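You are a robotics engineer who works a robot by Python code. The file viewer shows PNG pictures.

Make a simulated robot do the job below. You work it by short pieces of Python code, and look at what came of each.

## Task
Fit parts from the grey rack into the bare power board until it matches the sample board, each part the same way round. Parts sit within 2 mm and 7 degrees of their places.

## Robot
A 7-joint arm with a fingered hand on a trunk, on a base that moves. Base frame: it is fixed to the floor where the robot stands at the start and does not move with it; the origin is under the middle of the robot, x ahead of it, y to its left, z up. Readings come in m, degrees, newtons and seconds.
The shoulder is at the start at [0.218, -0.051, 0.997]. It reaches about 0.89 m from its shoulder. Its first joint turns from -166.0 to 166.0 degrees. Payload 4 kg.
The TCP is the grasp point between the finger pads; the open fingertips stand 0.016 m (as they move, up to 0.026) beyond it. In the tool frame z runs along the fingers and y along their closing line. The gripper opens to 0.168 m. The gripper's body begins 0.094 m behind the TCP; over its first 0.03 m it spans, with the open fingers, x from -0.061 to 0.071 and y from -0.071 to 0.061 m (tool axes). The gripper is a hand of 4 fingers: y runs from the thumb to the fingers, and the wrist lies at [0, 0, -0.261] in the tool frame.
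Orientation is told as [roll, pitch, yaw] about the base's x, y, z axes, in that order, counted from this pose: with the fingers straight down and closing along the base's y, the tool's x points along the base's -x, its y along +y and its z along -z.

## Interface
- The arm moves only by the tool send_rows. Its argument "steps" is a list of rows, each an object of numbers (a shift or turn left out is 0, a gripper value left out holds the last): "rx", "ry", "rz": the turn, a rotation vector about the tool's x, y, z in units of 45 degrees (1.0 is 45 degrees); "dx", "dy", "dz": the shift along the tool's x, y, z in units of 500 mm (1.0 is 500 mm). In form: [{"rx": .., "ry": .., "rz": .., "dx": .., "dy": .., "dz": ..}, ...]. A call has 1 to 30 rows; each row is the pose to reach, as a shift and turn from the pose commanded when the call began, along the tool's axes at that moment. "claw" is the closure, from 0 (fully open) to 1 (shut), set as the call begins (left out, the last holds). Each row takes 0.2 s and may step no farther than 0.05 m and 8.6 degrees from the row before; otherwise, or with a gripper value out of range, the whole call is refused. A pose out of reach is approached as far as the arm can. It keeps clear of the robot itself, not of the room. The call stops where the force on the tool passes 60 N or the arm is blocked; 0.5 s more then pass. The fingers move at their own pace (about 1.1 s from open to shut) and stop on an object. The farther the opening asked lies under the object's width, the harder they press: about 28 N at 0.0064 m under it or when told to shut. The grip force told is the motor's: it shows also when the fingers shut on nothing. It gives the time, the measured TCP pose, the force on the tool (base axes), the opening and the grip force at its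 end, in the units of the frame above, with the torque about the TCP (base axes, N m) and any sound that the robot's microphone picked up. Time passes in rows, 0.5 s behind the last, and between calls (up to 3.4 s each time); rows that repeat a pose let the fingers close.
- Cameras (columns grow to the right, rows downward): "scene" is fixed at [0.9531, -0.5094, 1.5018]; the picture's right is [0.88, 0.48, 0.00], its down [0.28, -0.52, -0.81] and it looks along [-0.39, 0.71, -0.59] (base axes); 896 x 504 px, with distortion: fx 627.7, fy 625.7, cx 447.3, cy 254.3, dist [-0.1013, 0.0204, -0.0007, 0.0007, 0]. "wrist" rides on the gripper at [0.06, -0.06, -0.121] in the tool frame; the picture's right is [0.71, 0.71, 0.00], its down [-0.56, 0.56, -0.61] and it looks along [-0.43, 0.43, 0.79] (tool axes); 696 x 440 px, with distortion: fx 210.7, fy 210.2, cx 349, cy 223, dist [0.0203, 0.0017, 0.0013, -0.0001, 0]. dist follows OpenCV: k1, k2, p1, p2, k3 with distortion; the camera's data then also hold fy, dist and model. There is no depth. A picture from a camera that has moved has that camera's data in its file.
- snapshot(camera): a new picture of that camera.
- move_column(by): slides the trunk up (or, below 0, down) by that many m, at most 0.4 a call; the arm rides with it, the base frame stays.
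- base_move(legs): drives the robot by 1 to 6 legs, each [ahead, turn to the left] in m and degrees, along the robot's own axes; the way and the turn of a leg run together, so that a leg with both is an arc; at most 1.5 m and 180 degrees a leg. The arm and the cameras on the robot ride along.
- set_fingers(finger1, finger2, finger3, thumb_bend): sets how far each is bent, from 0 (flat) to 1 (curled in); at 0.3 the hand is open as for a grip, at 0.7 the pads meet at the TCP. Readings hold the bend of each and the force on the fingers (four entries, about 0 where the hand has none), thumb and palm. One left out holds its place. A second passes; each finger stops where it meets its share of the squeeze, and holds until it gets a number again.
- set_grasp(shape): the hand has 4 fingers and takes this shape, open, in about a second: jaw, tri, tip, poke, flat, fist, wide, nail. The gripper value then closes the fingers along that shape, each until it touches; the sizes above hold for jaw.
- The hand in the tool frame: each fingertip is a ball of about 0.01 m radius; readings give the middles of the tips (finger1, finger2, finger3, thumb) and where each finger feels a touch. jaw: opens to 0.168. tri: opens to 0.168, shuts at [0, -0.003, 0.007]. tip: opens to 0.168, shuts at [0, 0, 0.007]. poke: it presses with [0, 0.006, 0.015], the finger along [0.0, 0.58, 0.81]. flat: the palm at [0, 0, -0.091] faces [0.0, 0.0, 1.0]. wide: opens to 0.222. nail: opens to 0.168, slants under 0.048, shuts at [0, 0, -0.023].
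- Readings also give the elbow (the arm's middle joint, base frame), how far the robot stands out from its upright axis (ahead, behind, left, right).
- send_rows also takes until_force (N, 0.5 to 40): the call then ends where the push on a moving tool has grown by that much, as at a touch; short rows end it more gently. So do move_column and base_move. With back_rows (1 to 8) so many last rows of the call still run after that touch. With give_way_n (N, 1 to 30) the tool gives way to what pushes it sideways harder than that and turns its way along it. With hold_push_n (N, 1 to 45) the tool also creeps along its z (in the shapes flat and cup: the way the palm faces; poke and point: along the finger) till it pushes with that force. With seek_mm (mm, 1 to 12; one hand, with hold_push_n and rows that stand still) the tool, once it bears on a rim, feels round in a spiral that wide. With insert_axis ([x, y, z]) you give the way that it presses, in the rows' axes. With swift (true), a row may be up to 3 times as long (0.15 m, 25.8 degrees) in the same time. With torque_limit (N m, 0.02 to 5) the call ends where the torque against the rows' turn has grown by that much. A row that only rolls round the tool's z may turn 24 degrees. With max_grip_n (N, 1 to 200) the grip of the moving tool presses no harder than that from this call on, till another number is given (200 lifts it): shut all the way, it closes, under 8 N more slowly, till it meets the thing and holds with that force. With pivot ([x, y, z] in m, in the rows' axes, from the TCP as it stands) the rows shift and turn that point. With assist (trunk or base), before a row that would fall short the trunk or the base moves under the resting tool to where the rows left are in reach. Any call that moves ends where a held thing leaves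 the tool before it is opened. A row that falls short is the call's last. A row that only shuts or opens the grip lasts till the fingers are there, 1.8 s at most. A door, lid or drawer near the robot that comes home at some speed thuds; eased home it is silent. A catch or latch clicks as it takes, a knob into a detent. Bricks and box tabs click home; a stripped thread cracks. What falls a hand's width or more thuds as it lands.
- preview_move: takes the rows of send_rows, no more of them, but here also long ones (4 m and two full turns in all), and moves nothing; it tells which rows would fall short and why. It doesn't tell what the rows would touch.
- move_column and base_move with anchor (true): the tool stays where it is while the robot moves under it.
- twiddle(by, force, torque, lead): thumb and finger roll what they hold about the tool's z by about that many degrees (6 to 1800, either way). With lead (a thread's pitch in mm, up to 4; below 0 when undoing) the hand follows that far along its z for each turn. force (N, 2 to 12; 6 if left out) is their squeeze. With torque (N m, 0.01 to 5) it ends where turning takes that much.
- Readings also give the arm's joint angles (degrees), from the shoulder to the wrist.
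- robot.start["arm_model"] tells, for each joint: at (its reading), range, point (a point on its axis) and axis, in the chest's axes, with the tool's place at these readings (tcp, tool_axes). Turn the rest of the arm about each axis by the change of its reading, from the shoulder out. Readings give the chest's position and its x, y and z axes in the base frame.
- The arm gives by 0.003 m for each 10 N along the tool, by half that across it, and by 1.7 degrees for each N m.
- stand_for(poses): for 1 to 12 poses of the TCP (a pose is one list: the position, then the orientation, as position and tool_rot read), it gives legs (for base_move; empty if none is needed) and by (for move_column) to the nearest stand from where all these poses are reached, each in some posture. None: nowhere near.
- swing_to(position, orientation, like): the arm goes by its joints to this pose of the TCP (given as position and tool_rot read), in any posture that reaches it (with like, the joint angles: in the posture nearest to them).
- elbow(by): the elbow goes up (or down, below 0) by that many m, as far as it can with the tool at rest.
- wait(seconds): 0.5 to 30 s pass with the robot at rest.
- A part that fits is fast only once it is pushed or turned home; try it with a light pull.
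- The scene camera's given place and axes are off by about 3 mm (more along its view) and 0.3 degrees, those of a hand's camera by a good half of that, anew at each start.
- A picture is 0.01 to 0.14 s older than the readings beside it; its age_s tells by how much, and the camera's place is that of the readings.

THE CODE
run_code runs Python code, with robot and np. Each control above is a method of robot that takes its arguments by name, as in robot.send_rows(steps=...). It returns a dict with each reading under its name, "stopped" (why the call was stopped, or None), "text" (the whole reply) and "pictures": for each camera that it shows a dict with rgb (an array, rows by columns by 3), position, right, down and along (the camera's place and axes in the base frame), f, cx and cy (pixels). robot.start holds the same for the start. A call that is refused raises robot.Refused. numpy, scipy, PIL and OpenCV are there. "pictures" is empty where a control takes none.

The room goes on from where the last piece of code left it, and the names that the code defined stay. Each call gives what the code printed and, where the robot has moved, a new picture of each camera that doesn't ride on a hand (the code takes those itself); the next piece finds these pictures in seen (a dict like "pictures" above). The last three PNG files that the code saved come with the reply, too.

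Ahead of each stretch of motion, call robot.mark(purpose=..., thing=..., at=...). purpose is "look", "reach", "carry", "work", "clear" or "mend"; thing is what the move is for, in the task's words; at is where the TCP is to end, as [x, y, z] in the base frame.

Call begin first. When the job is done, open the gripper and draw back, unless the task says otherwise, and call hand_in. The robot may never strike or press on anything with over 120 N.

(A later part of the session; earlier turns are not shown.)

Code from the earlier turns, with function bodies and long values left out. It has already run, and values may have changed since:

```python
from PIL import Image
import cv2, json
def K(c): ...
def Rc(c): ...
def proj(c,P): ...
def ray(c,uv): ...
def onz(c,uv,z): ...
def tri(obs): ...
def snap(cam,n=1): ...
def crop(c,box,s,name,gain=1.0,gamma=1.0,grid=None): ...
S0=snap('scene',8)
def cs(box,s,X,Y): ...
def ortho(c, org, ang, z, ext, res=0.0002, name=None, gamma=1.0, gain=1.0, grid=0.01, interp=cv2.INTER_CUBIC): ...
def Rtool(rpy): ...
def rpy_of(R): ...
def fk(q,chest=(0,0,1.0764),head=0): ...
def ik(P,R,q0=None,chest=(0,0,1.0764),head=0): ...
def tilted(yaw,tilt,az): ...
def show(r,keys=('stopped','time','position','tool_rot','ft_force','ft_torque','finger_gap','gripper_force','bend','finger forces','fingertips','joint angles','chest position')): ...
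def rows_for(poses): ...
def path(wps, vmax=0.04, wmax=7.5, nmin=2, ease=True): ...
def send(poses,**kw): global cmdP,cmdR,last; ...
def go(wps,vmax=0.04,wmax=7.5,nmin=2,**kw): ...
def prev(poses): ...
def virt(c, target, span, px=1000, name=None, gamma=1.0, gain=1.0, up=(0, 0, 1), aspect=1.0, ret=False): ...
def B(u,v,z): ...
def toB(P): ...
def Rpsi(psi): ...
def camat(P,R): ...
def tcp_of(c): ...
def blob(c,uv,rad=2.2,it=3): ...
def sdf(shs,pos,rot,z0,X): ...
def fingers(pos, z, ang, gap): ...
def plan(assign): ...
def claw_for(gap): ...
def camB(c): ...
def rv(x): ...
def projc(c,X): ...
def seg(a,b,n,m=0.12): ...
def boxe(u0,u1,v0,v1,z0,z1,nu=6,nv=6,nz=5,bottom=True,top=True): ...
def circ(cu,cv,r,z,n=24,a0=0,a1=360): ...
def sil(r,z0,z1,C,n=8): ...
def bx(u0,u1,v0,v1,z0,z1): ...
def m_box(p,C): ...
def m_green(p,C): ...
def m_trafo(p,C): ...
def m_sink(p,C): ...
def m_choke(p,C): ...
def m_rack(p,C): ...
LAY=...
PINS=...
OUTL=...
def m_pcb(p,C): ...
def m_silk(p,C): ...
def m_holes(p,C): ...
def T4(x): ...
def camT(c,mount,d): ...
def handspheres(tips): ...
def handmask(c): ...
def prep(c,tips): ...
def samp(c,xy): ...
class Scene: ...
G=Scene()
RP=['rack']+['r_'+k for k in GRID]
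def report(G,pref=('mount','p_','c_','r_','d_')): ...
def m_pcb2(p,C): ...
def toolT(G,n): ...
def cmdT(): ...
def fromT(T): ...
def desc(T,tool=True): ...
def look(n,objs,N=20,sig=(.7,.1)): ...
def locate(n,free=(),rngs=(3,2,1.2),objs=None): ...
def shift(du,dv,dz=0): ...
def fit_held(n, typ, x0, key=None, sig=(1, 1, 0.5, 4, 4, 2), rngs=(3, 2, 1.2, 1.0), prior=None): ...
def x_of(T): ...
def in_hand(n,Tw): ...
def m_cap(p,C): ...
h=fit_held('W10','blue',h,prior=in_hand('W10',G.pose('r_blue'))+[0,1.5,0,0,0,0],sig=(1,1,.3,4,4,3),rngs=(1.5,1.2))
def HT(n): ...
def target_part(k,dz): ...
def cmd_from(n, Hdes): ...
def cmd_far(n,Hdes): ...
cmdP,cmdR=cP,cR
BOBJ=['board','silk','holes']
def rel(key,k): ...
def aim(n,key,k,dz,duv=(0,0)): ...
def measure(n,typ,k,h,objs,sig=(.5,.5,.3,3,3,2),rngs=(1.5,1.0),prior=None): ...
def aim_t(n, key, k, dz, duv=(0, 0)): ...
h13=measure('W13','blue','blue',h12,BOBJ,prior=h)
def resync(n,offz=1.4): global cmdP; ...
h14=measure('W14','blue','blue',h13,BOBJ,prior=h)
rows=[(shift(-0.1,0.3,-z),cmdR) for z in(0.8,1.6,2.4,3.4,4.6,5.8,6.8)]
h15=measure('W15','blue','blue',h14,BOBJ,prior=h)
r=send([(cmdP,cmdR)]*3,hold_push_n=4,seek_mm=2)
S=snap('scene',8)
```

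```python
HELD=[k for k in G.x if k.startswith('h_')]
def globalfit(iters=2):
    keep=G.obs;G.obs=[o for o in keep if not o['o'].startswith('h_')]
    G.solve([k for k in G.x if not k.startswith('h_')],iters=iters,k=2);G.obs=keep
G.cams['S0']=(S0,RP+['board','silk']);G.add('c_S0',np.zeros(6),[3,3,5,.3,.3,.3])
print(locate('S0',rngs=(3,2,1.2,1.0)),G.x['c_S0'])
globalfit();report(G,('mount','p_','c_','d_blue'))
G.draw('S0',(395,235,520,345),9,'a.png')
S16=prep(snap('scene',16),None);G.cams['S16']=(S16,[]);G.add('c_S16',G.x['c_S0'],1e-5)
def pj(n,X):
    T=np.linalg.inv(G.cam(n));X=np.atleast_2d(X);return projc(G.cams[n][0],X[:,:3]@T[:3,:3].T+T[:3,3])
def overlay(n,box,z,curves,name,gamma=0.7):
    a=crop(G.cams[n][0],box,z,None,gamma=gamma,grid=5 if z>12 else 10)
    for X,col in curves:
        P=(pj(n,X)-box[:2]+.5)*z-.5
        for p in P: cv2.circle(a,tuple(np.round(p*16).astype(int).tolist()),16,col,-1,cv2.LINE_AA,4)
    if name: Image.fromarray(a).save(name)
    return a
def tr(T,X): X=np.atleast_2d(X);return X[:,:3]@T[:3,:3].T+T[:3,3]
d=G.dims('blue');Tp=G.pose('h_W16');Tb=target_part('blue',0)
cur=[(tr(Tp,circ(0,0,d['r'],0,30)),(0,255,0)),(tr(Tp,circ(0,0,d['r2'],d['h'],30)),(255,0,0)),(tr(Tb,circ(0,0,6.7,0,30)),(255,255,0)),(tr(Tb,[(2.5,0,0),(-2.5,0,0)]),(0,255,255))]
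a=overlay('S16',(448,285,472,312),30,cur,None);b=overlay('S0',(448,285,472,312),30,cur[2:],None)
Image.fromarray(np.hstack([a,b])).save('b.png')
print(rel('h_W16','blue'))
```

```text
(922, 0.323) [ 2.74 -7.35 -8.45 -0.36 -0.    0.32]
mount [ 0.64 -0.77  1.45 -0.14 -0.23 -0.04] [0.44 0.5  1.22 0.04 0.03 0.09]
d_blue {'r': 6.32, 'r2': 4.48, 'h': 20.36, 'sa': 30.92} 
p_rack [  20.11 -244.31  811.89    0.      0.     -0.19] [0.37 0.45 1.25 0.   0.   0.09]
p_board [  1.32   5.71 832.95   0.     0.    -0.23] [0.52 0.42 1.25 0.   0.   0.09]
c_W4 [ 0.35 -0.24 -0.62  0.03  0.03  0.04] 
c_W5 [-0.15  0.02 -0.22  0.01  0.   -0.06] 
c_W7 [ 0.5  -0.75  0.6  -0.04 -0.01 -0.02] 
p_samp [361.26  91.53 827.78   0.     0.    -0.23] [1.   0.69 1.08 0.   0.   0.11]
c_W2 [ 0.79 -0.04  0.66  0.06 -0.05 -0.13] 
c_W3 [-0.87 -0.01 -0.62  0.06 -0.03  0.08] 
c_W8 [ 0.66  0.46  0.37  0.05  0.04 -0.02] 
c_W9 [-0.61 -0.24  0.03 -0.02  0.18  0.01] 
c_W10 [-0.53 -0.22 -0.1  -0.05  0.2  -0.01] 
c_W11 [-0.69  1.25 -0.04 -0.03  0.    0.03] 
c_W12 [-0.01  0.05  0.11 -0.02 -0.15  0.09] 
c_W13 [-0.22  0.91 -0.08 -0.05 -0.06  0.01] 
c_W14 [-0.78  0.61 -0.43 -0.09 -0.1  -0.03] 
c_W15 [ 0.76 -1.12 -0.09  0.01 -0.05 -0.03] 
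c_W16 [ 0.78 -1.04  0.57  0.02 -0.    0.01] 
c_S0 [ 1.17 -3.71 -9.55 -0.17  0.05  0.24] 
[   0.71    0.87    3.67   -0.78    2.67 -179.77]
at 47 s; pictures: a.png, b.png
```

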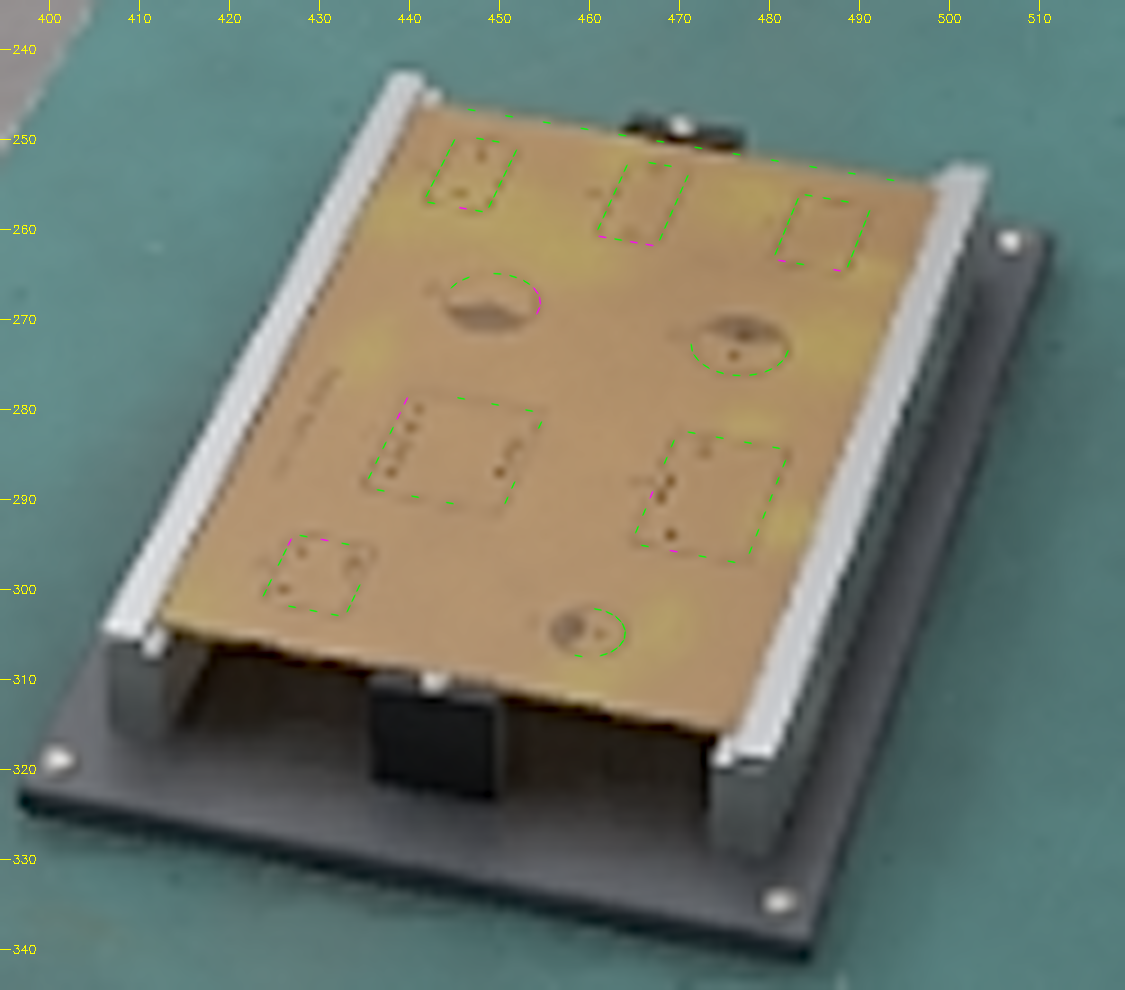

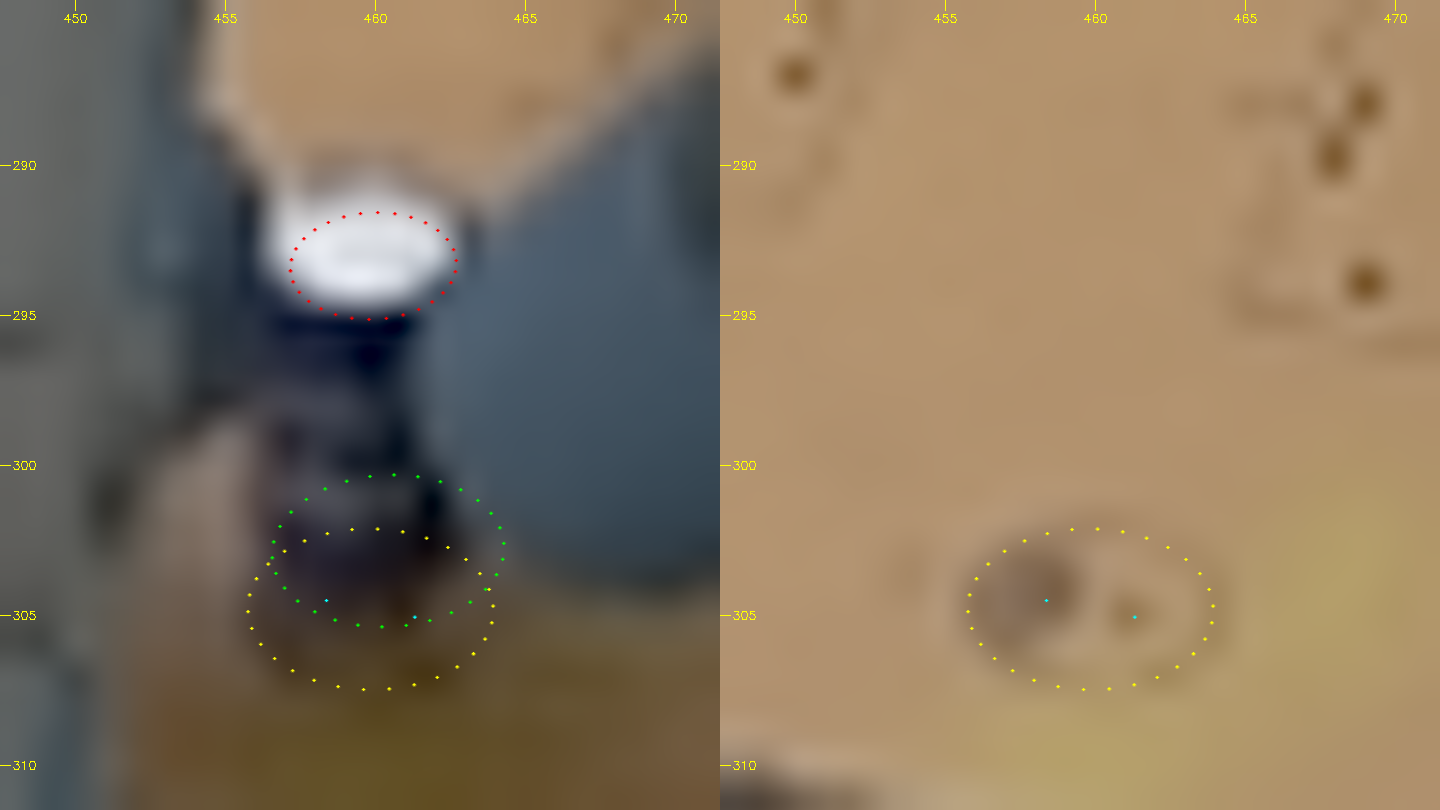

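```python
def scene_mask(sn,wn):
    c=G.cams[sn][0];X,Rr=handspheres(G.cams[wn][0]['tips']);Rr=np.where(Rr>15,Rr-4,Rr-1)
    Xc=tr(np.linalg.inv(G.cam(sn))@toolT(G,wn),X);uv=projc(c,Xc);dep=np.full(c['rgb'].shape[:2],1e4,np.float32)
    for i in np.argsort(-Xc[:,2]):
        cv2.circle(dep,tuple(np.round(uv[i]*16).astype(int).tolist()),int(16*(Rr[i]*c['f']/Xc[i,2]+0.7)),float(np.linalg.norm(Xc[i])-8),-1,8,4)
    c['dep']=dep
def fit2(wn,sn,key,prior,sig,rngs=(1.2,1.0)):
    G.x0[key]=np.array(prior,float);G.sig[key]=np.array(sig,float)
    scene_mask(sn,wn);G.cams[sn][1][:]=[key]
    keep=[o for o in G.obs if o['n'] not in(wn,sn)]
    for rng in rngs:
        G.obs=[];G.detect(rng,names=[wn,sn]);allobs=G.obs;G.obs=[o for o in allobs if o['o']==key]
        for o in G.obs:
            if o['n']==sn: o['w']=o['w']*0.6
        G.solve([key],iters=3,k=2)
    print(key,G.x[key],'sd',G.sd[key],[(o['n'],len(o['i']),round(float(np.std(G.res(o))),2)) for o in G.obs]);G.obs=keep+allobs
    return G.x[key].copy()
G.x['c_S16']=G.x['c_S0'].copy()
h16b=fit2('W16','S16','h_W16',h,(2,2,2,5,5,2));print(rel('h_W16','blue'))
a=G.draw('S16',(448,285,472,312),30,None);b=G.draw('W16',(335,183,371,223),20,None)
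Image.fromarray(np.hstack([a[:800],b])).save('a.png')
for n in ['W7','W8','W9','W10','W11','W12','W13','W14','W15','W16']:
    c=G.cams[n][0]
    if 'cmd' in c: print(n,desc(toolT(G,n))-desc(c['cmd']))
a=G.draw('S0',(380,345,430,430),11,'b.png')
# hole size from the summed darkness
c=G.cams['W11'][0];g=(c['rgb'][...,0]/255)**2.2
for (a_,b_) in PINS['trafo']+[]:
    X=tr(target_part('trafo',0),[(a_,b_,0),(a_+1,b_,0),(a_,b_+1,0)]);uv=pj('W11',X);A=abs(np.linalg.det(uv[1:]-uv[0]))
    U,V=np.meshgrid(np.arange(696),np.arange(440));dd=np.hypot(U-uv[0,0],V-uv[0,1]);gg=c['rgb'][...,0];bg=np.median(gg[(dd>3)&(dd<4)])
    print(round(np.sqrt((1-gg[dd<3]/bg).sum()/A),2),end=' ')
```

```text
h_W16 [ -1.1    1.16 -19.61  -0.26   1.67 -89.44] sd [0.1  0.14 0.2  0.32 0.46 1.99] [('W16', 26, 0.23), ('S16', 16, 0.39)]
[   0.03    1.35    4.71   -0.74    2.68 -179.96]
W8 [-1.29 -0.2   0.68 -0.04  0.22  0.21]
W9 [-1.42 -0.35  0.77  0.01  0.22  0.19]
W10 [-1.44 -0.2   0.6   0.02  0.22  0.23]
W11 [-1.26 -0.66  1.56 -0.04 -0.19  0.02]
W12 [-0.42 -0.25  1.71 -0.28  0.18  0.15]
W13 [-1.17 -1.    1.65 -0.27  0.12  0.17]
W14 [-0.42 -1.07  3.12 -0.26  0.13  0.17]
W15 [-0.51 -0.18  1.65 -0.27  0.18  0.16]
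W16 [-0.54 -0.56  0.67 -0.21  0.25  0.23]
1.32 1.31 1.28 1.45 1.33 1.38 1.22 1.41
at 47 s; pictures: a.png, b.png
```

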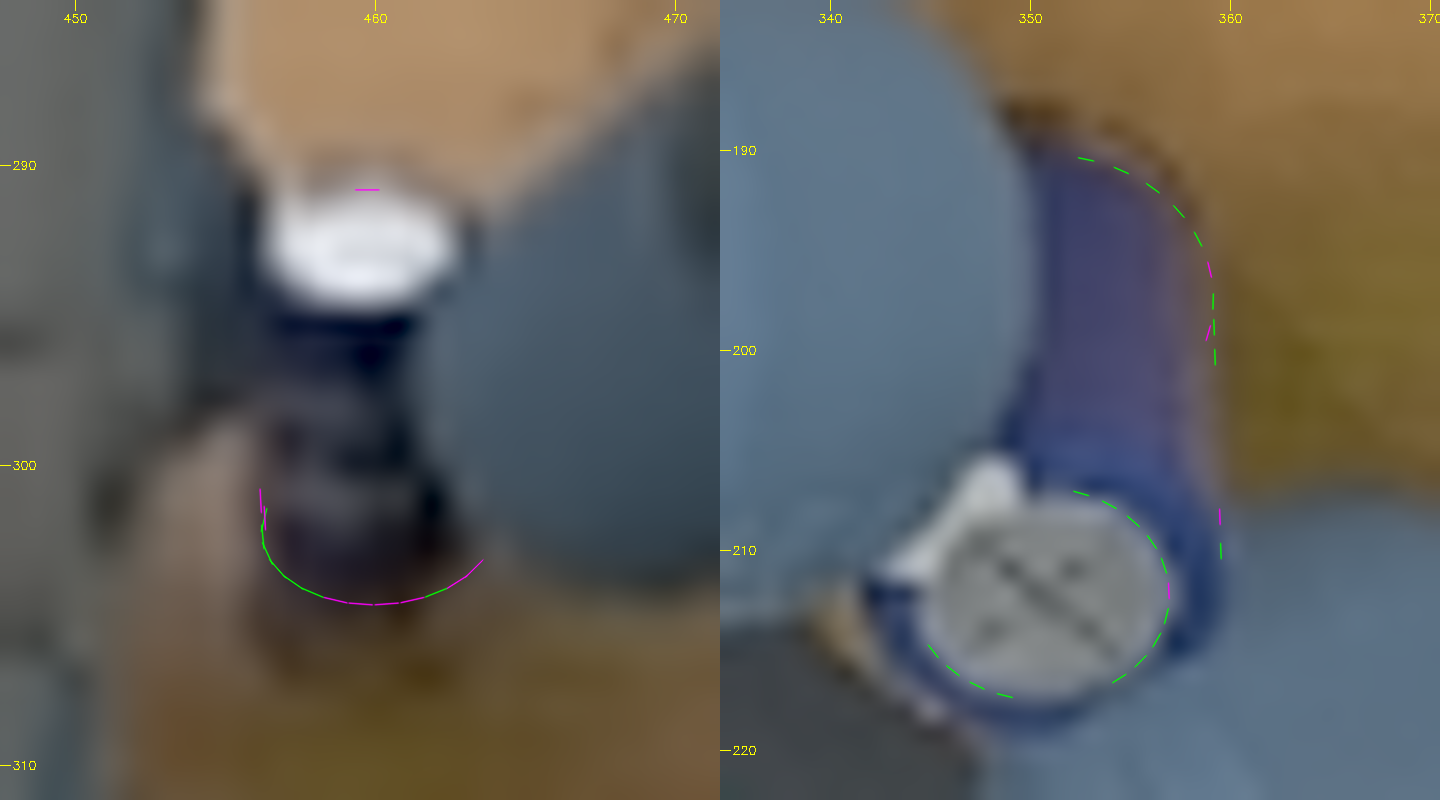

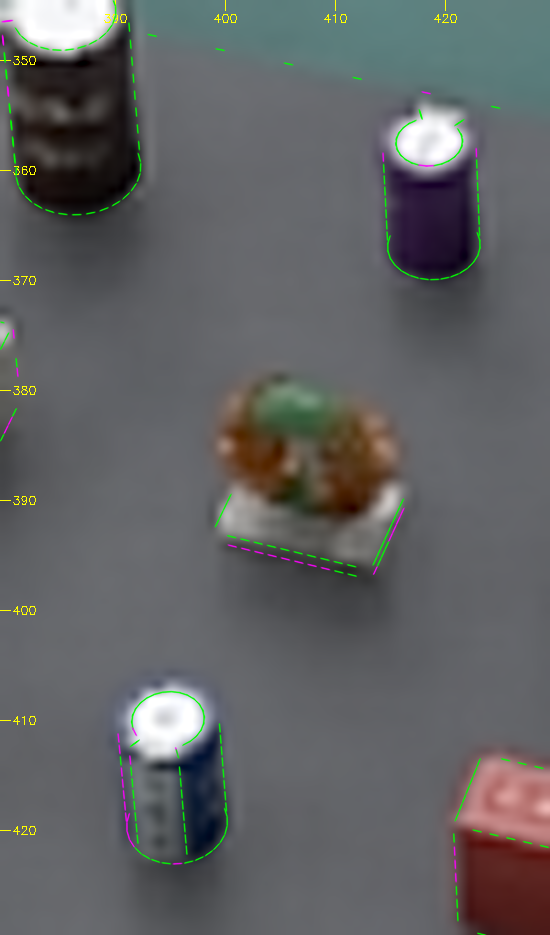

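```python
def tips_rel(key,k,L=4.5):
    T=np.linalg.inv(G.pose('board')@T4([LAY[k][0],LAY[k][1],0,0,0,0]))@G.pose(key);return (T@[0,0,-L,1])[:3]
NI=[17]
def meas2(typ,k,hprev,objs,sig=(.7,.7,.5,3,3,2),scene=True,rngs=(1.5,1.0),prior=None):
    i=NI[0];NI[0]+=1;wn,sn,key='W%d'%i,'S%d'%i,'h_W%d'%i
    look(wn,objs);G.add(key,hprev,sig);G.objs[key]=(typ,'cam:'+wn,key);G.cams[wn][1].append(key)
    q=locate(wn,objs=objs)
    prior=hprev if prior is None else prior
    x=fit_held(wn,typ,hprev,sig=sig,rngs=rngs,prior=prior);print('   wrist only',rel(key,k),q)
    G.cams[sn]=(prep(snap('scene',12),None),[]);G.add('c_'+sn,G.x['c_S0'],1e-5)
    if scene: x=fit2(wn,sn,key,prior,sig)
    print(wn,'est-cmd',desc(toolT(G,wn))-desc(cmdT()),'REL',rel(key,k),'tips',tips_rel(key,k));return x,wn,sn,key
robot.mark(purpose='mend',thing='blue capacitor into C4',at=[float(x) for x in shift(-0.2,-1.3,-4.5)])
r=send([(shift(0,0,1.6),cmdR),(shift(-0.2,-1.2,1.6),cmdR)]);show(r)
hh,wn,sn,key=meas2('blue','blue',h16b,BOBJ,sig=(1,1,1,3,3,2))
a=G.draw(sn,(448,285,472,312),30,None);b=G.draw(wn,(335,183,371,223),20,None)
Image.fromarray(np.hstack([a[:800],b])).save('a.png')
```

```text
{'stopped': None, 'time': 47.5, 'position': [0.6016, 0.1761, 0.859], 'tool_rot': [0.9, 0.8, -78.4], 'ft_force': [-0.1, -0.3, 0.3], 'ft_torque': [0.0, 0.03, 0.02], 'finger_gap': 0.012, 'gripper_force': 15.1, 'bend': [0.27, 0.69, 0.27, 0.67], 'finger forces': [0.0, 13.5, 0.0, 0.1, 13.7, 0.1], 'fingertips': [[0.0984, -0.0003, 0.0048], [0.0001, 0.013, 0.0051], [-0.0981, 0.0003, 0.0048], [0.0002, -0.013, 0.0062]], 'joint angles': [75.7, -114.3, 65.0, 45.6, -0.5, 68.2, 27.3], 'chest position': [0.0791, 0.0001, 1.1091]}
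h_W17 [ -0.92   0.72 -19.9    0.36   0.32 -89.41] sd [0.26 0.31 0.66 0.36 0.48 2.  ] 29 0.145
   wrist only [  -1.32   -0.19    5.44    0.      1.3  -179.9 ] (148, 0.051)
h_W17 [ -1.15   0.32 -19.35   0.5   -0.02 -89.4 ] sd [0.11 0.15 0.19 0.33 0.46 2.  ] [('W17', 30, 0.22), ('S17', 13, 0.3)]
W17 est-cmd [-1.24 -0.69  0.11 -0.24  0.12  0.25] REL [  -1.72    0.03    5.98    0.14    0.96 -179.89] tips [-1.65  0.02  1.48]
at 47 s; pictures: scene, a.png
```

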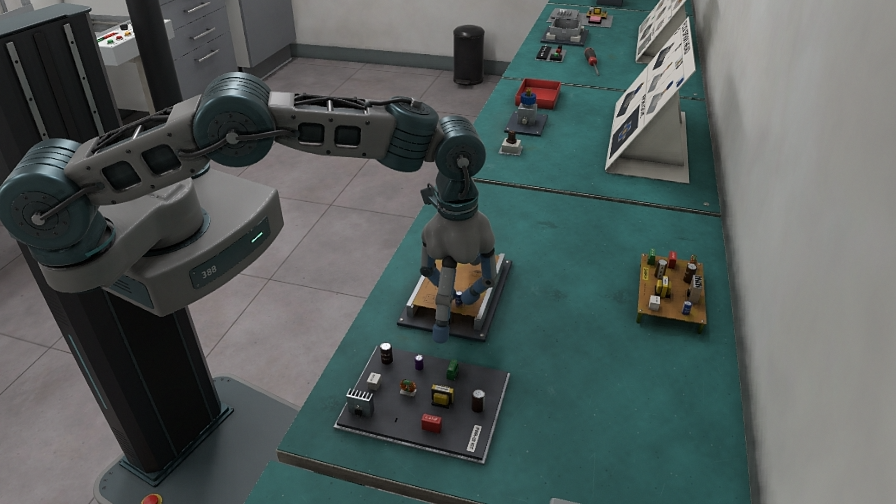

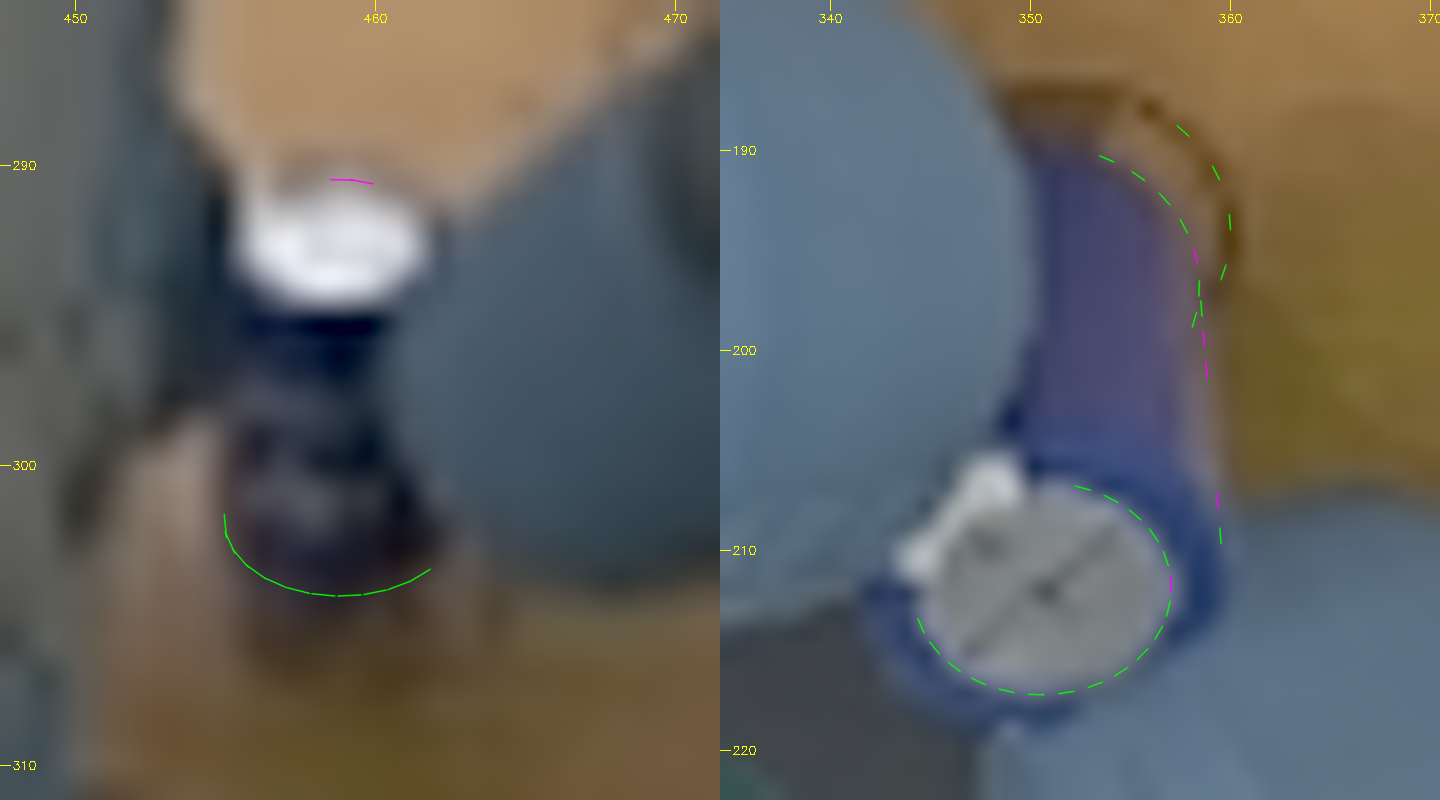

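```python
r=send([(shift(1.0,0,0),cmdR)]);show(r)
hh,wn,sn,key=meas2('blue','blue',hh,BOBJ,sig=(1,1,1,3,3,2))
d=G.dims('blue');Tp=G.pose(key);Tb=target_part('blue',0)
cur=[(tr(Tp,circ(0,0,d['r'],0,30)),(0,255,0)),(tr(Tp,circ(0,0,d['r2'],d['h'],30)),(255,0,0)),(tr(Tb,circ(0,0,6.7,0,30)),(255,255,0)),(tr(Tb,[(2.5,0,0),(-2.5,0,0)]),(0,255,255))]
a=overlay(sn,(448,285,472,312),30,cur,None);b=overlay(wn,(335,183,371,223),20,cur,None)
Image.fromarray(np.hstack([a[:800],b])).save('a.png')
```

```text
{'stopped': None, 'time': 47.9, 'position': [0.6011, 0.1763, 0.858], 'tool_rot': [0.9, 0.8, -78.4], 'ft_force': [-0.1, 0.3, -0.1], 'ft_torque': [0.01, -0.02, 0.0], 'finger_gap': 0.012, 'gripper_force': 15.6, 'bend': [0.27, 0.69, 0.27, 0.67], 'finger forces': [0.0, 13.5, 0.0, 0.0, 13.7, 0.1], 'fingertips': [[0.0984, -0.0003, 0.0048], [0.0001, 0.013, 0.0051], [-0.0981, 0.0003, 0.0048], [0.0002, -0.013, 0.0062]], 'joint angles': [75.3, -113.9, 65.1, 45.5, -0.5, 68.3, 27.3], 'chest position': [0.0793, 0.0002, 1.1091]}
h_W18 [ -1.1    0.99 -19.65   0.19   1.64 -89.39] sd [0.25 0.31 0.63 0.36 0.49 2.  ] 30 0.178
   wrist only [   0.3     0.24    5.48   -0.19    2.58 -179.89] (145, 0.06)
h_W18 [ -1.12   0.92 -19.75   0.02   1.16 -89.59] sd [0.1  0.14 0.2  0.3  0.45 2.  ] [('W18', 30, 0.22), ('S18', 14, 0.44)]
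W18 est-cmd [-0.88 -0.44 -0.11 -0.28  0.15  0.25] REL [  0.23   0.25   5.38  -0.37   2.1  179.91] tips [0.4  0.28 0.88]
at 48 s; pictures: scene, a.png
```

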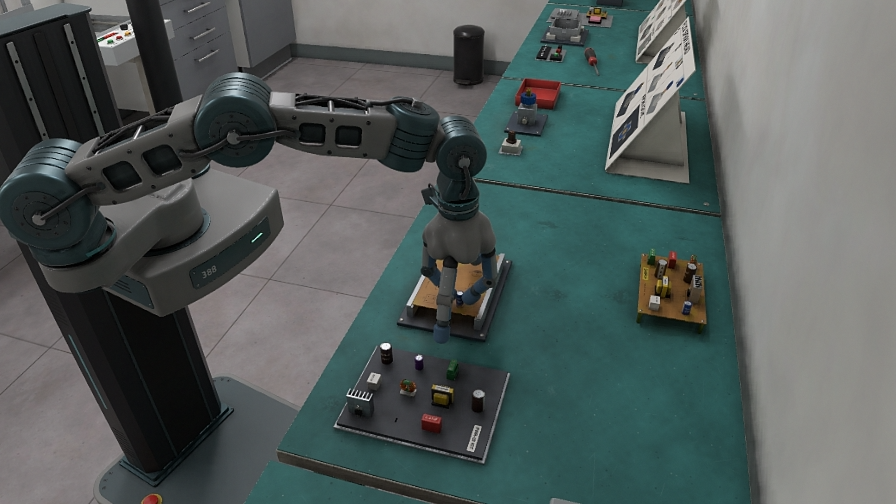

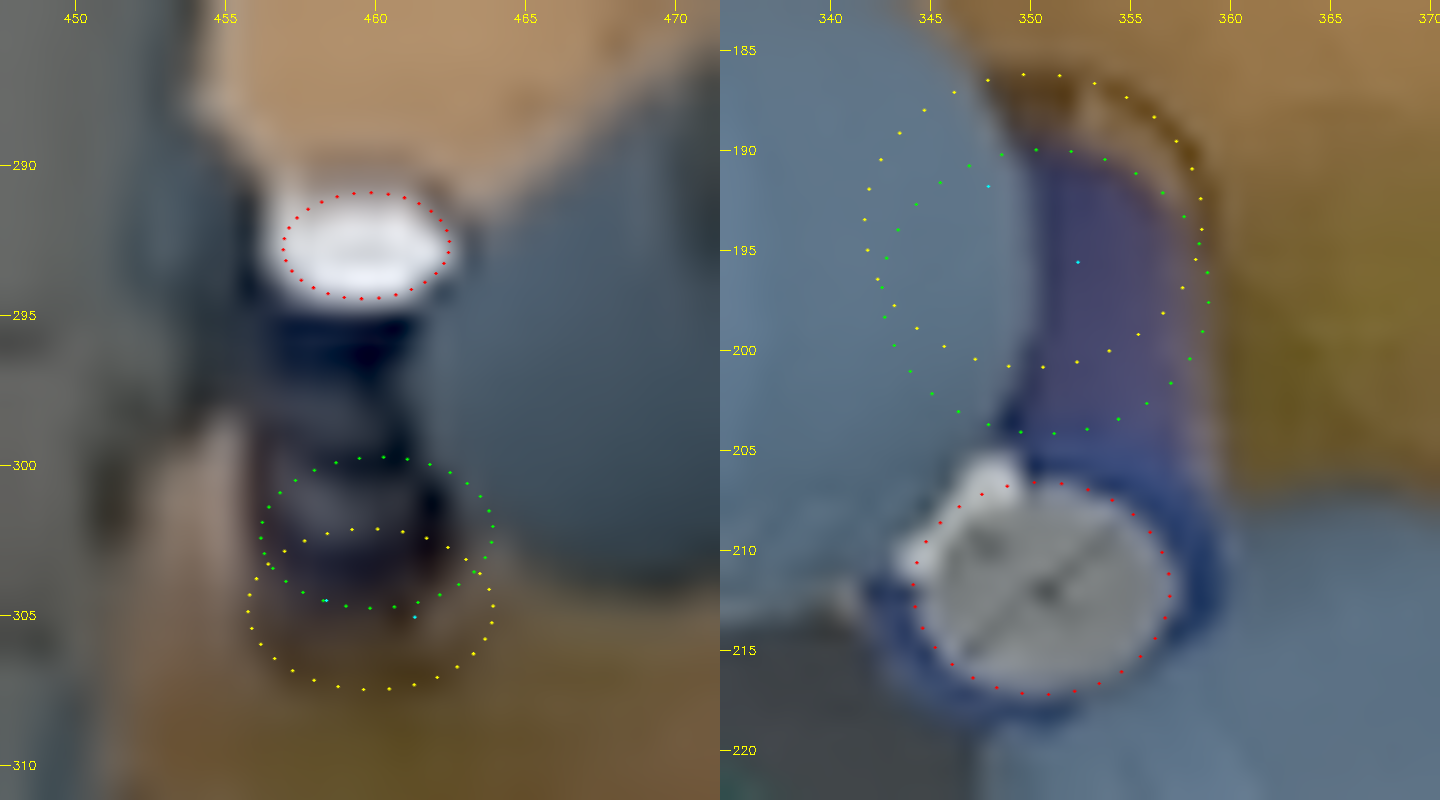

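```python
r=send([(shift(0,0,-1.3),cmdR),(shift(0,0,-2.6),cmdR),(shift(0,0,-2.6),cmdR)]);show(r);print([l for l in r['text'].split('\n') if 'mean' in l or 'touch' in l])
hh,wn,sn,key=meas2('blue','blue',hh,BOBJ,sig=(1,1,1,3,3,2))
def capview(wn,sn,key,k='blue',typ='blue',bs=(448,285,472,312),zs=30,bw=(335,183,371,223),zw=20):
    d=G.dims(typ);Tp=G.pose(key);Tb=target_part(k,0)
    cur=[(tr(Tp,circ(0,0,d['r'],0,30)),(0,255,0)),(tr(Tp,circ(0,0,d['r2'],d['h'],30)),(255,0,0)),(tr(Tb,circ(0,0,OUTL[k][0]-.15,0,30)),(255,255,0))]
    a=overlay(sn,bs,zs,cur,None);b=overlay(wn,bw,zw,cur,None);n=min(len(a),len(b))
    Image.fromarray(np.hstack([a[:n],b[:n]])).save('a.png')
capview(wn,sn,key)
```

```text
{'stopped': None, 'time': 48.5, 'position': [0.6029, 0.1768, 0.8566], 'tool_rot': [0.9, 0.8, -78.3], 'ft_force': [0.3, 0.8, -0.5], 'ft_torque': [0.0, 0.0, -0.02], 'finger_gap': 0.012, 'gripper_force': 15.4, 'bend': [0.27, 0.69, 0.27, 0.67], 'finger forces': [0.0, 13.5, 0.0, 0.0, 13.6, 0.1], 'fingertips': [[0.0984, -0.0003, 0.0048], [0.0001, 0.013, 0.0051], [-0.0981, 0.0003, 0.0048], [0.0002, -0.013, 0.0062]], 'joint angles': [75.3, -113.8, 65.3, 45.5, -0.5, 68.0, 27.2], 'chest position': [0.0791, 0.0002, 1.1091]}
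['touch: [-, [0.0007, 0.0067, 0.0047], -, [0.0016, -0.0061, 0.0063]]']
h_W19 [ -1.35   0.99 -20.17  -1.36   0.6  -89.58] sd [0.25 0.31 0.64 0.38 0.49 2.  ] 29 0.111
   wrist only [  0.73  -0.37   2.84  -1.76   1.54 179.95] (140, 0.068)
h_W19 [ -1.64   0.63 -19.47  -1.21   0.71 -89.59] sd [0.11 0.15 0.2  0.32 0.46 2.  ] [('W19', 30, 0.2), ('S19', 9, 0.17)]
W19 est-cmd [-0.45 -1.31  0.37 -0.28  0.16  0.26] REL [  0.37  -0.08   3.54  -1.62   1.65 179.95] tips [ 0.5   0.05 -0.96]
at 49 s; pictures: scene, a.png
```

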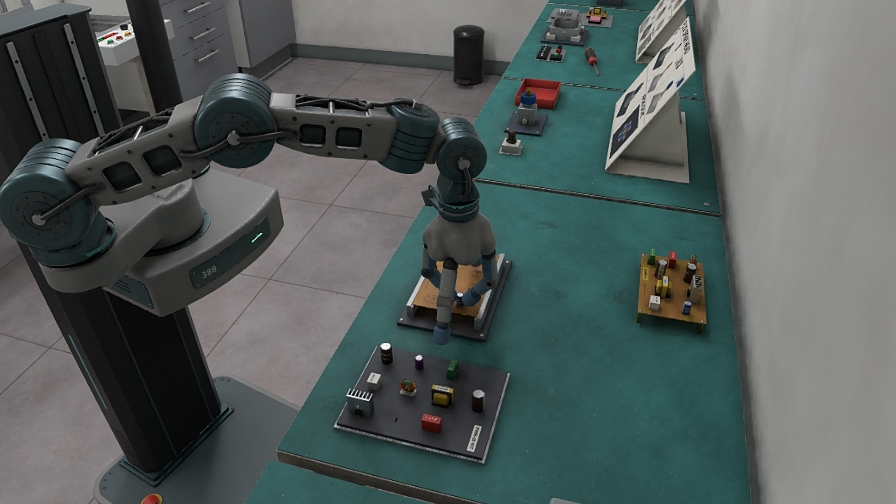

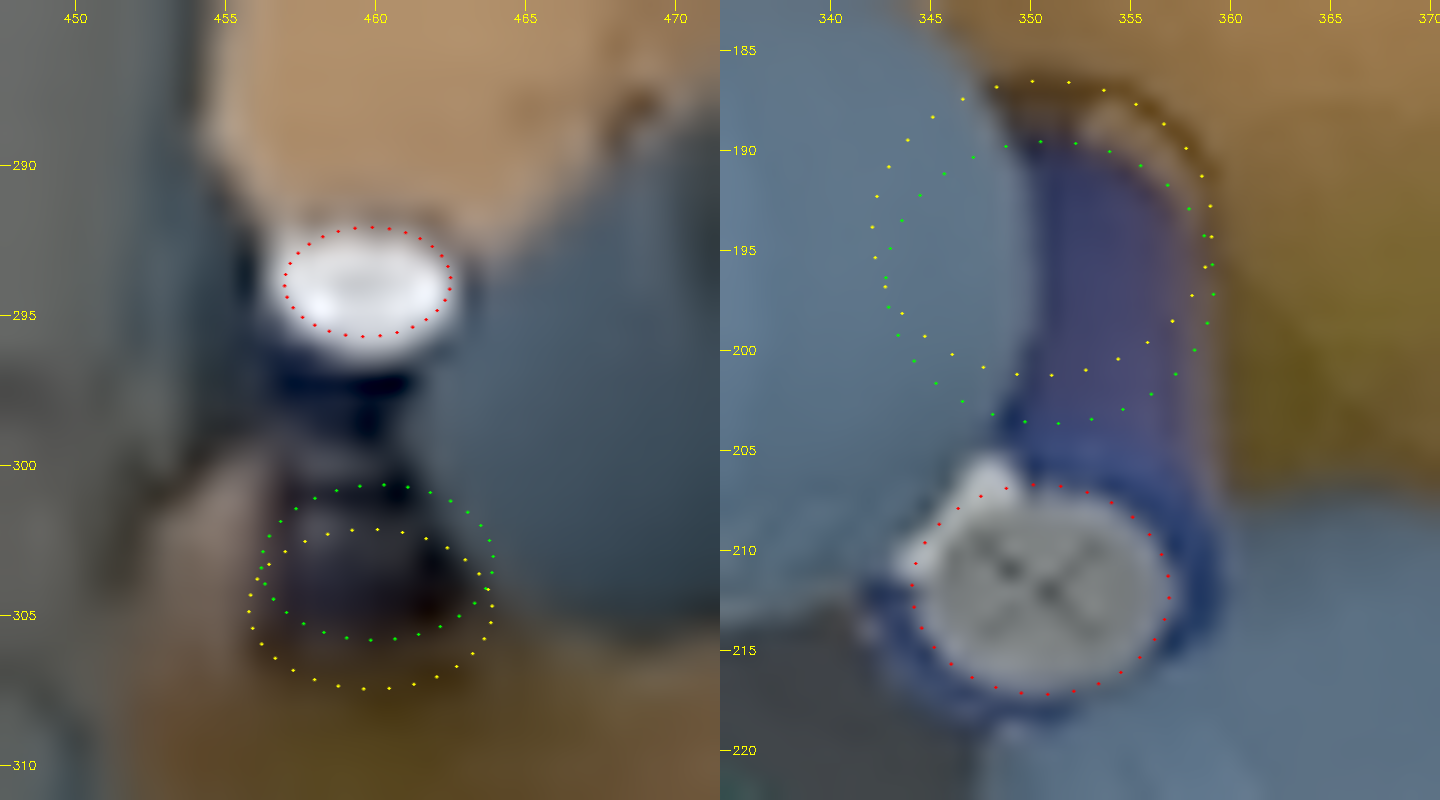

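```python
robot.mark(purpose='work',thing='blue capacitor down onto the board',at=[float(x) for x in shift(0,0,-3.5)])
r=send([(shift(0,0.2,-z),cmdR) for z in(1.2,2.4,3.4,4.2,5.0,5.8)],until_force=3);show(r)
hh,wn,sn,key=meas2('blue','blue',hh,BOBJ,sig=(1,1,1,3,3,2));capview(wn,sn,key)
```

```text
{'stopped': "stopped in row 5: the force on the tool changed by as much as was asked; the commanded pose now lies on the row's line, as far along as the tool got", 'time': 50.1, 'position': [0.6021, 0.1783, 0.8548], 'tool_rot': [0.9, 0.8, -78.3], 'ft_force': [-0.1, 0.2, 0.2], 'ft_torque': [0.01, -0.02, 0.01], 'finger_gap': 0.012, 'gripper_force': 14.4, 'bend': [0.27, 0.69, 0.27, 0.67], 'finger forces': [0.0, 13.6, 0.0, 0.1, 13.7, 0.1], 'fingertips': [[0.0984, -0.0003, 0.0048], [0.0001, 0.013, 0.0051], [-0.0981, 0.0003, 0.0048], [0.0002, -0.013, 0.0062]], 'joint angles': [75.1, -113.7, 65.4, 45.7, -0.4, 67.8, 27.3], 'chest position': [0.0791, 0.0002, 1.1091]}
h_W20 [ -2.52  -0.57 -18.76  -2.52  -1.82 -89.67] sd [0.24 0.3  0.62 0.37 0.52 2.  ] 33 0.167
   wrist only [ -1.21   1.93   2.6   -2.89  -0.84 179.88] (140, 0.057)
h_W20 [ -2.01  -0.13 -20.13  -2.87  -2.6  -89.58] sd [0.1  0.15 0.19 0.32 0.5  2.  ] [('W20', 29, 0.23), ('S20', 10, 0.3)]
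W20 est-cmd [-0.83 -0.37  4.54 -0.24  0.13  0.26] REL [ -0.75   1.43   1.23  -3.24  -1.62 179.98] tips [-0.87  1.68 -3.26]
at 50 s; pictures: scene, a.png
```

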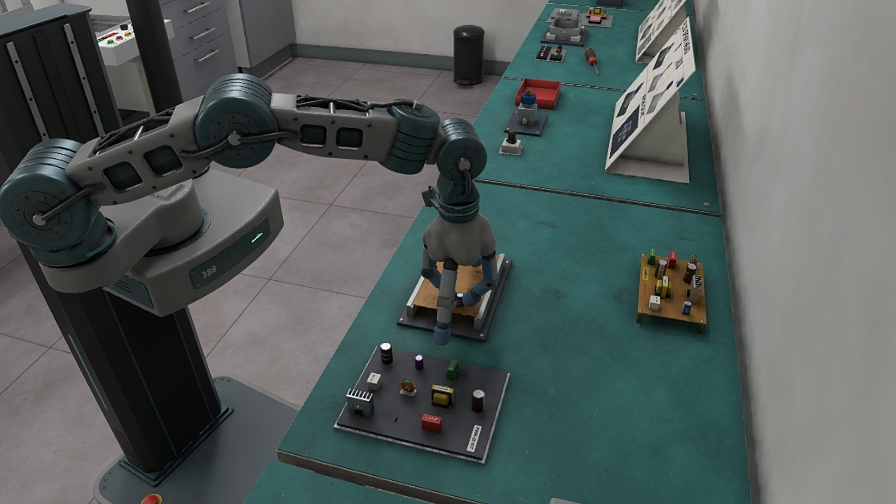

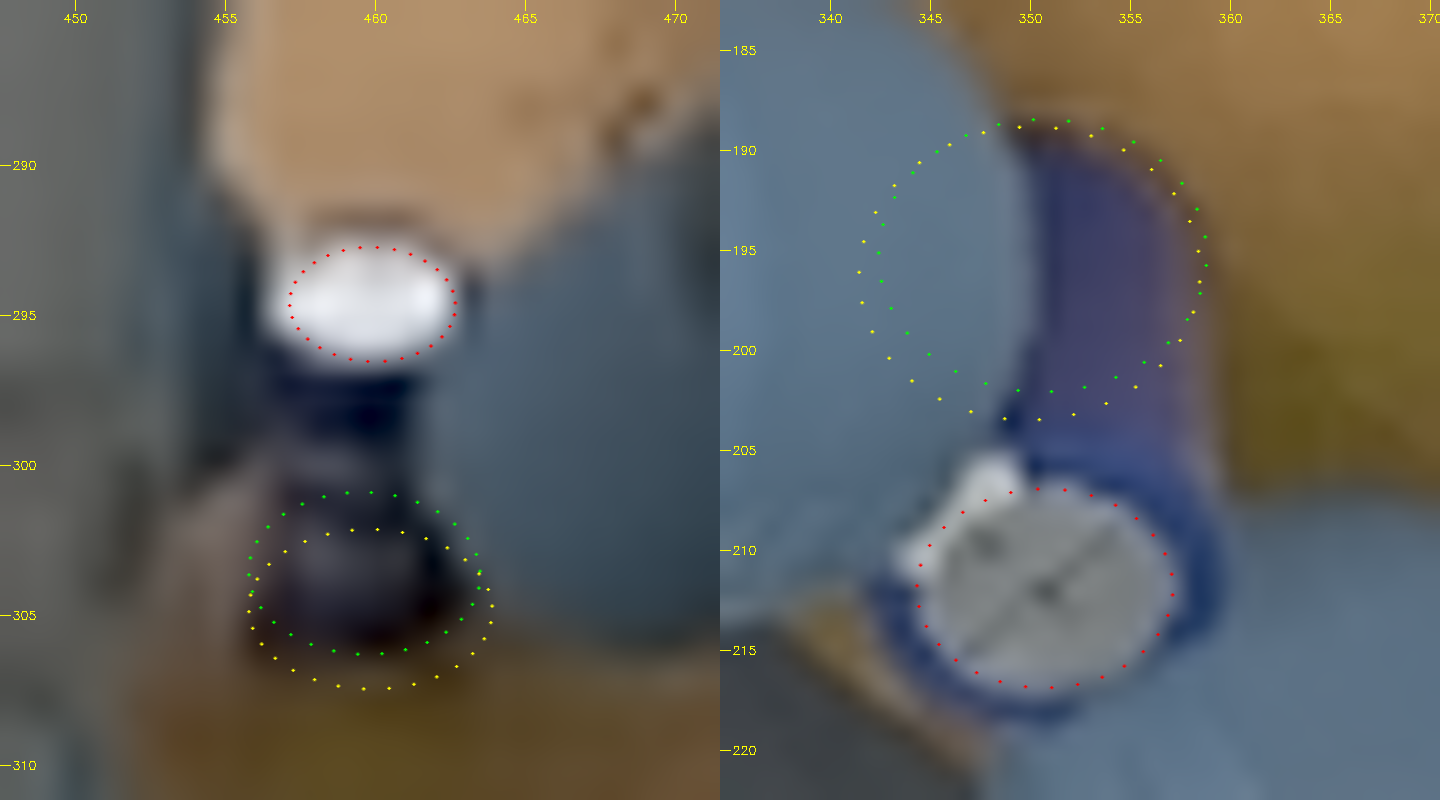

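```python
for n in ['W13','W15','W16','W17','W18','W19','W20']: print(n,toolT(G,n)[:3,3])
resync('W20',0.3)
r=send([(shift(0,0,-1.0),cmdR),(shift(0,0,-2.0),cmdR),(shift(0,0,-2.0),cmdR),(shift(0,0,-2.0),cmdR)]);show(r);print([l for l in r['text'].split('\n') if 'mean' in l or 'touch' in l])
hh,wn,sn,key=meas2('blue','blue',hh,BOBJ,sig=(1,1,1,3,3,2));print(toolT(G,wn)[:3,3])
G.add('b_blue',[22,-66,0,0,0,180],[.5,.5,.5,2,2,5]);G.objs['b_blue']=('blue','board','b_blue')
capview(wn,sn,'b_blue')
```

```text
W13 [ 20.94 -61.74 859.56]
W15 [ 21.99 -60.12 859.27]
W16 [ 21.97 -60.5  858.29]
W17 [ 21.07 -61.82 859.32]
W18 [ 22.43 -61.58 859.11]
W19 [ 22.86 -62.44 856.99]
W20 [ 22.48 -61.31 855.35]
{'stopped': None, 'time': 51.1, 'position': [0.6023, 0.1763, 0.8542], 'tool_rot': [1.0, 0.8, -78.3], 'ft_force': [0.9, 1.0, 0.4], 'ft_torque': [0.04, -0.03, 0.01], 'finger_gap': 0.012, 'gripper_force': 14.8, 'bend': [0.27, 0.69, 0.27, 0.67], 'finger forces': [0.1, 13.8, 0.0, 0.1, 13.3, 0.1], 'fingertips': [[0.0984, -0.0003, 0.0048], [0.0001, 0.013, 0.0051], [-0.0981, 0.0003, 0.0048], [0.0002, -0.0127, 0.0049]], 'joint angles': [75.4, -113.9, 65.3, 45.9, -0.4, 67.6, 27.2], 'chest position': [0.0791, 0.0002, 1.1091]}
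['mean force: [0.69, 0.72, 0.06]', 'touch: [-, [0.0008, 0.0058, 0.0049], -, [0.0013, -0.0066, 0.0057]]']
h_W21 [ -2.46  -0.57 -19.15  -3.16  -2.53 -89.59] sd [0.25 0.31 0.64 0.38 0.52 2.  ] 30 0.155
   wrist only [ -1.54   0.92   2.08  -3.55  -1.57 179.96] (139, 0.052)
h_W21 [ -2.15  -0.21 -20.05  -3.47  -2.92 -89.64] sd [0.09 0.13 0.17 0.34 0.48 1.99] [('W21', 27, 0.2), ('S21', 14, 0.12)]
W21 est-cmd [-1.16 -1.33  2.17 -0.26  0.16  0.25] REL [ -1.17   0.61   1.18  -3.86  -1.97 179.91] tips [-1.32  0.92 -3.31]
[ 22.14 -62.26 855.23]
at 51 s; pictures: scene, a.png
```

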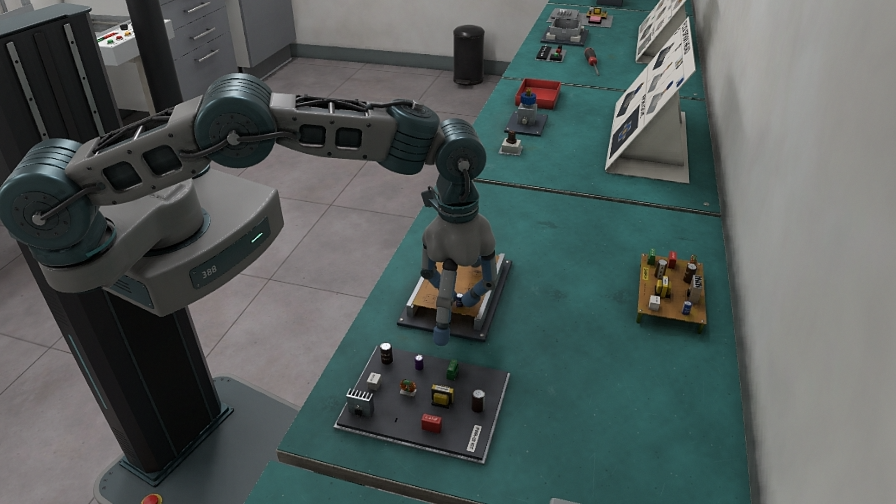

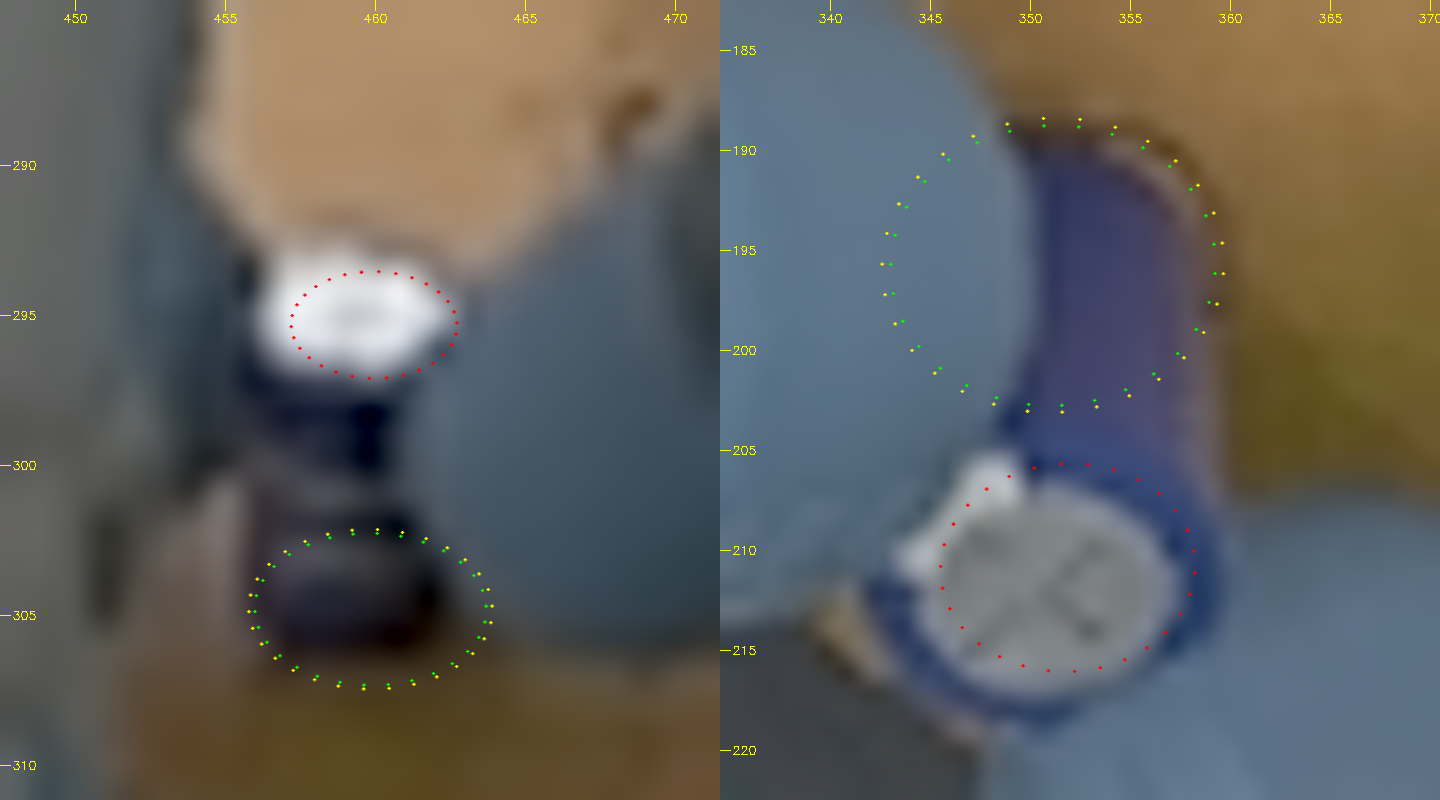

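```python
r=send([(shift(0.2,0.3,-1.0),cmdR)]+[(shift(0.2,0.3,-2.0),cmdR)]*3);show(r);print([l for l in r['text'].split('\n') if 'mean' in l or 'touch' in l])
hh,wn,sn,key=meas2('blue','blue',h16b,BOBJ,sig=(1,1,1,3,3,2));print(toolT(G,wn)[:3,3])
capview(wn,sn,'b_blue')
```

```text
{'stopped': None, 'time': 52.0, 'position': [0.6012, 0.1763, 0.8534], 'tool_rot': [1.0, 0.8, -78.4], 'ft_force': [0.4, -0.5, 2.6], 'ft_torque': [-0.03, -0.01, -0.01], 'finger_gap': 0.0121, 'gripper_force': 14.9, 'bend': [0.27, 0.69, 0.27, 0.67], 'finger forces': [0.0, 14.4, 0.0, 0.1, 13.8, 0.0], 'fingertips': [[0.0984, -0.0003, 0.0048], [0.0001, 0.013, 0.0051], [-0.0981, 0.0003, 0.0048], [0.0002, -0.0127, 0.0049]], 'joint angles': [75.2, -113.8, 65.4, 45.9, -0.4, 67.5, 27.3], 'chest position': [0.079, 0.0001, 1.1092]}
['mean force: [1.05, -0.73, 1.48]', 'touch: [-, [0.0009, 0.0056, 0.0043], -, [0.0004, -0.0057, 0.0056]]']
h_W22 [ -1.     0.75 -19.83  -0.03  -0.22 -89.44] sd [0.26 0.34 0.66 0.37 0.55 2.  ] 29 0.2
   wrist only [  -0.11    0.06    0.42   -0.41    0.77 -179.96] (137, 0.059)
h_W22 [ -1.23   0.28 -19.45  -0.18  -1.05 -89.59] sd [0.1  0.14 0.17 0.32 0.47 1.99] [('W22', 29, 0.15), ('S22', 15, 0.22)]
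W22 est-cmd [-1.27 -1.02  3.18 -0.23  0.15  0.21] REL [ -0.59   0.29   0.8   -0.57  -0.06 179.9 ] tips [-0.59  0.34 -3.7 ]
[ 22.24 -61.65 854.24]
at 52 s; pictures: scene, a.png
```

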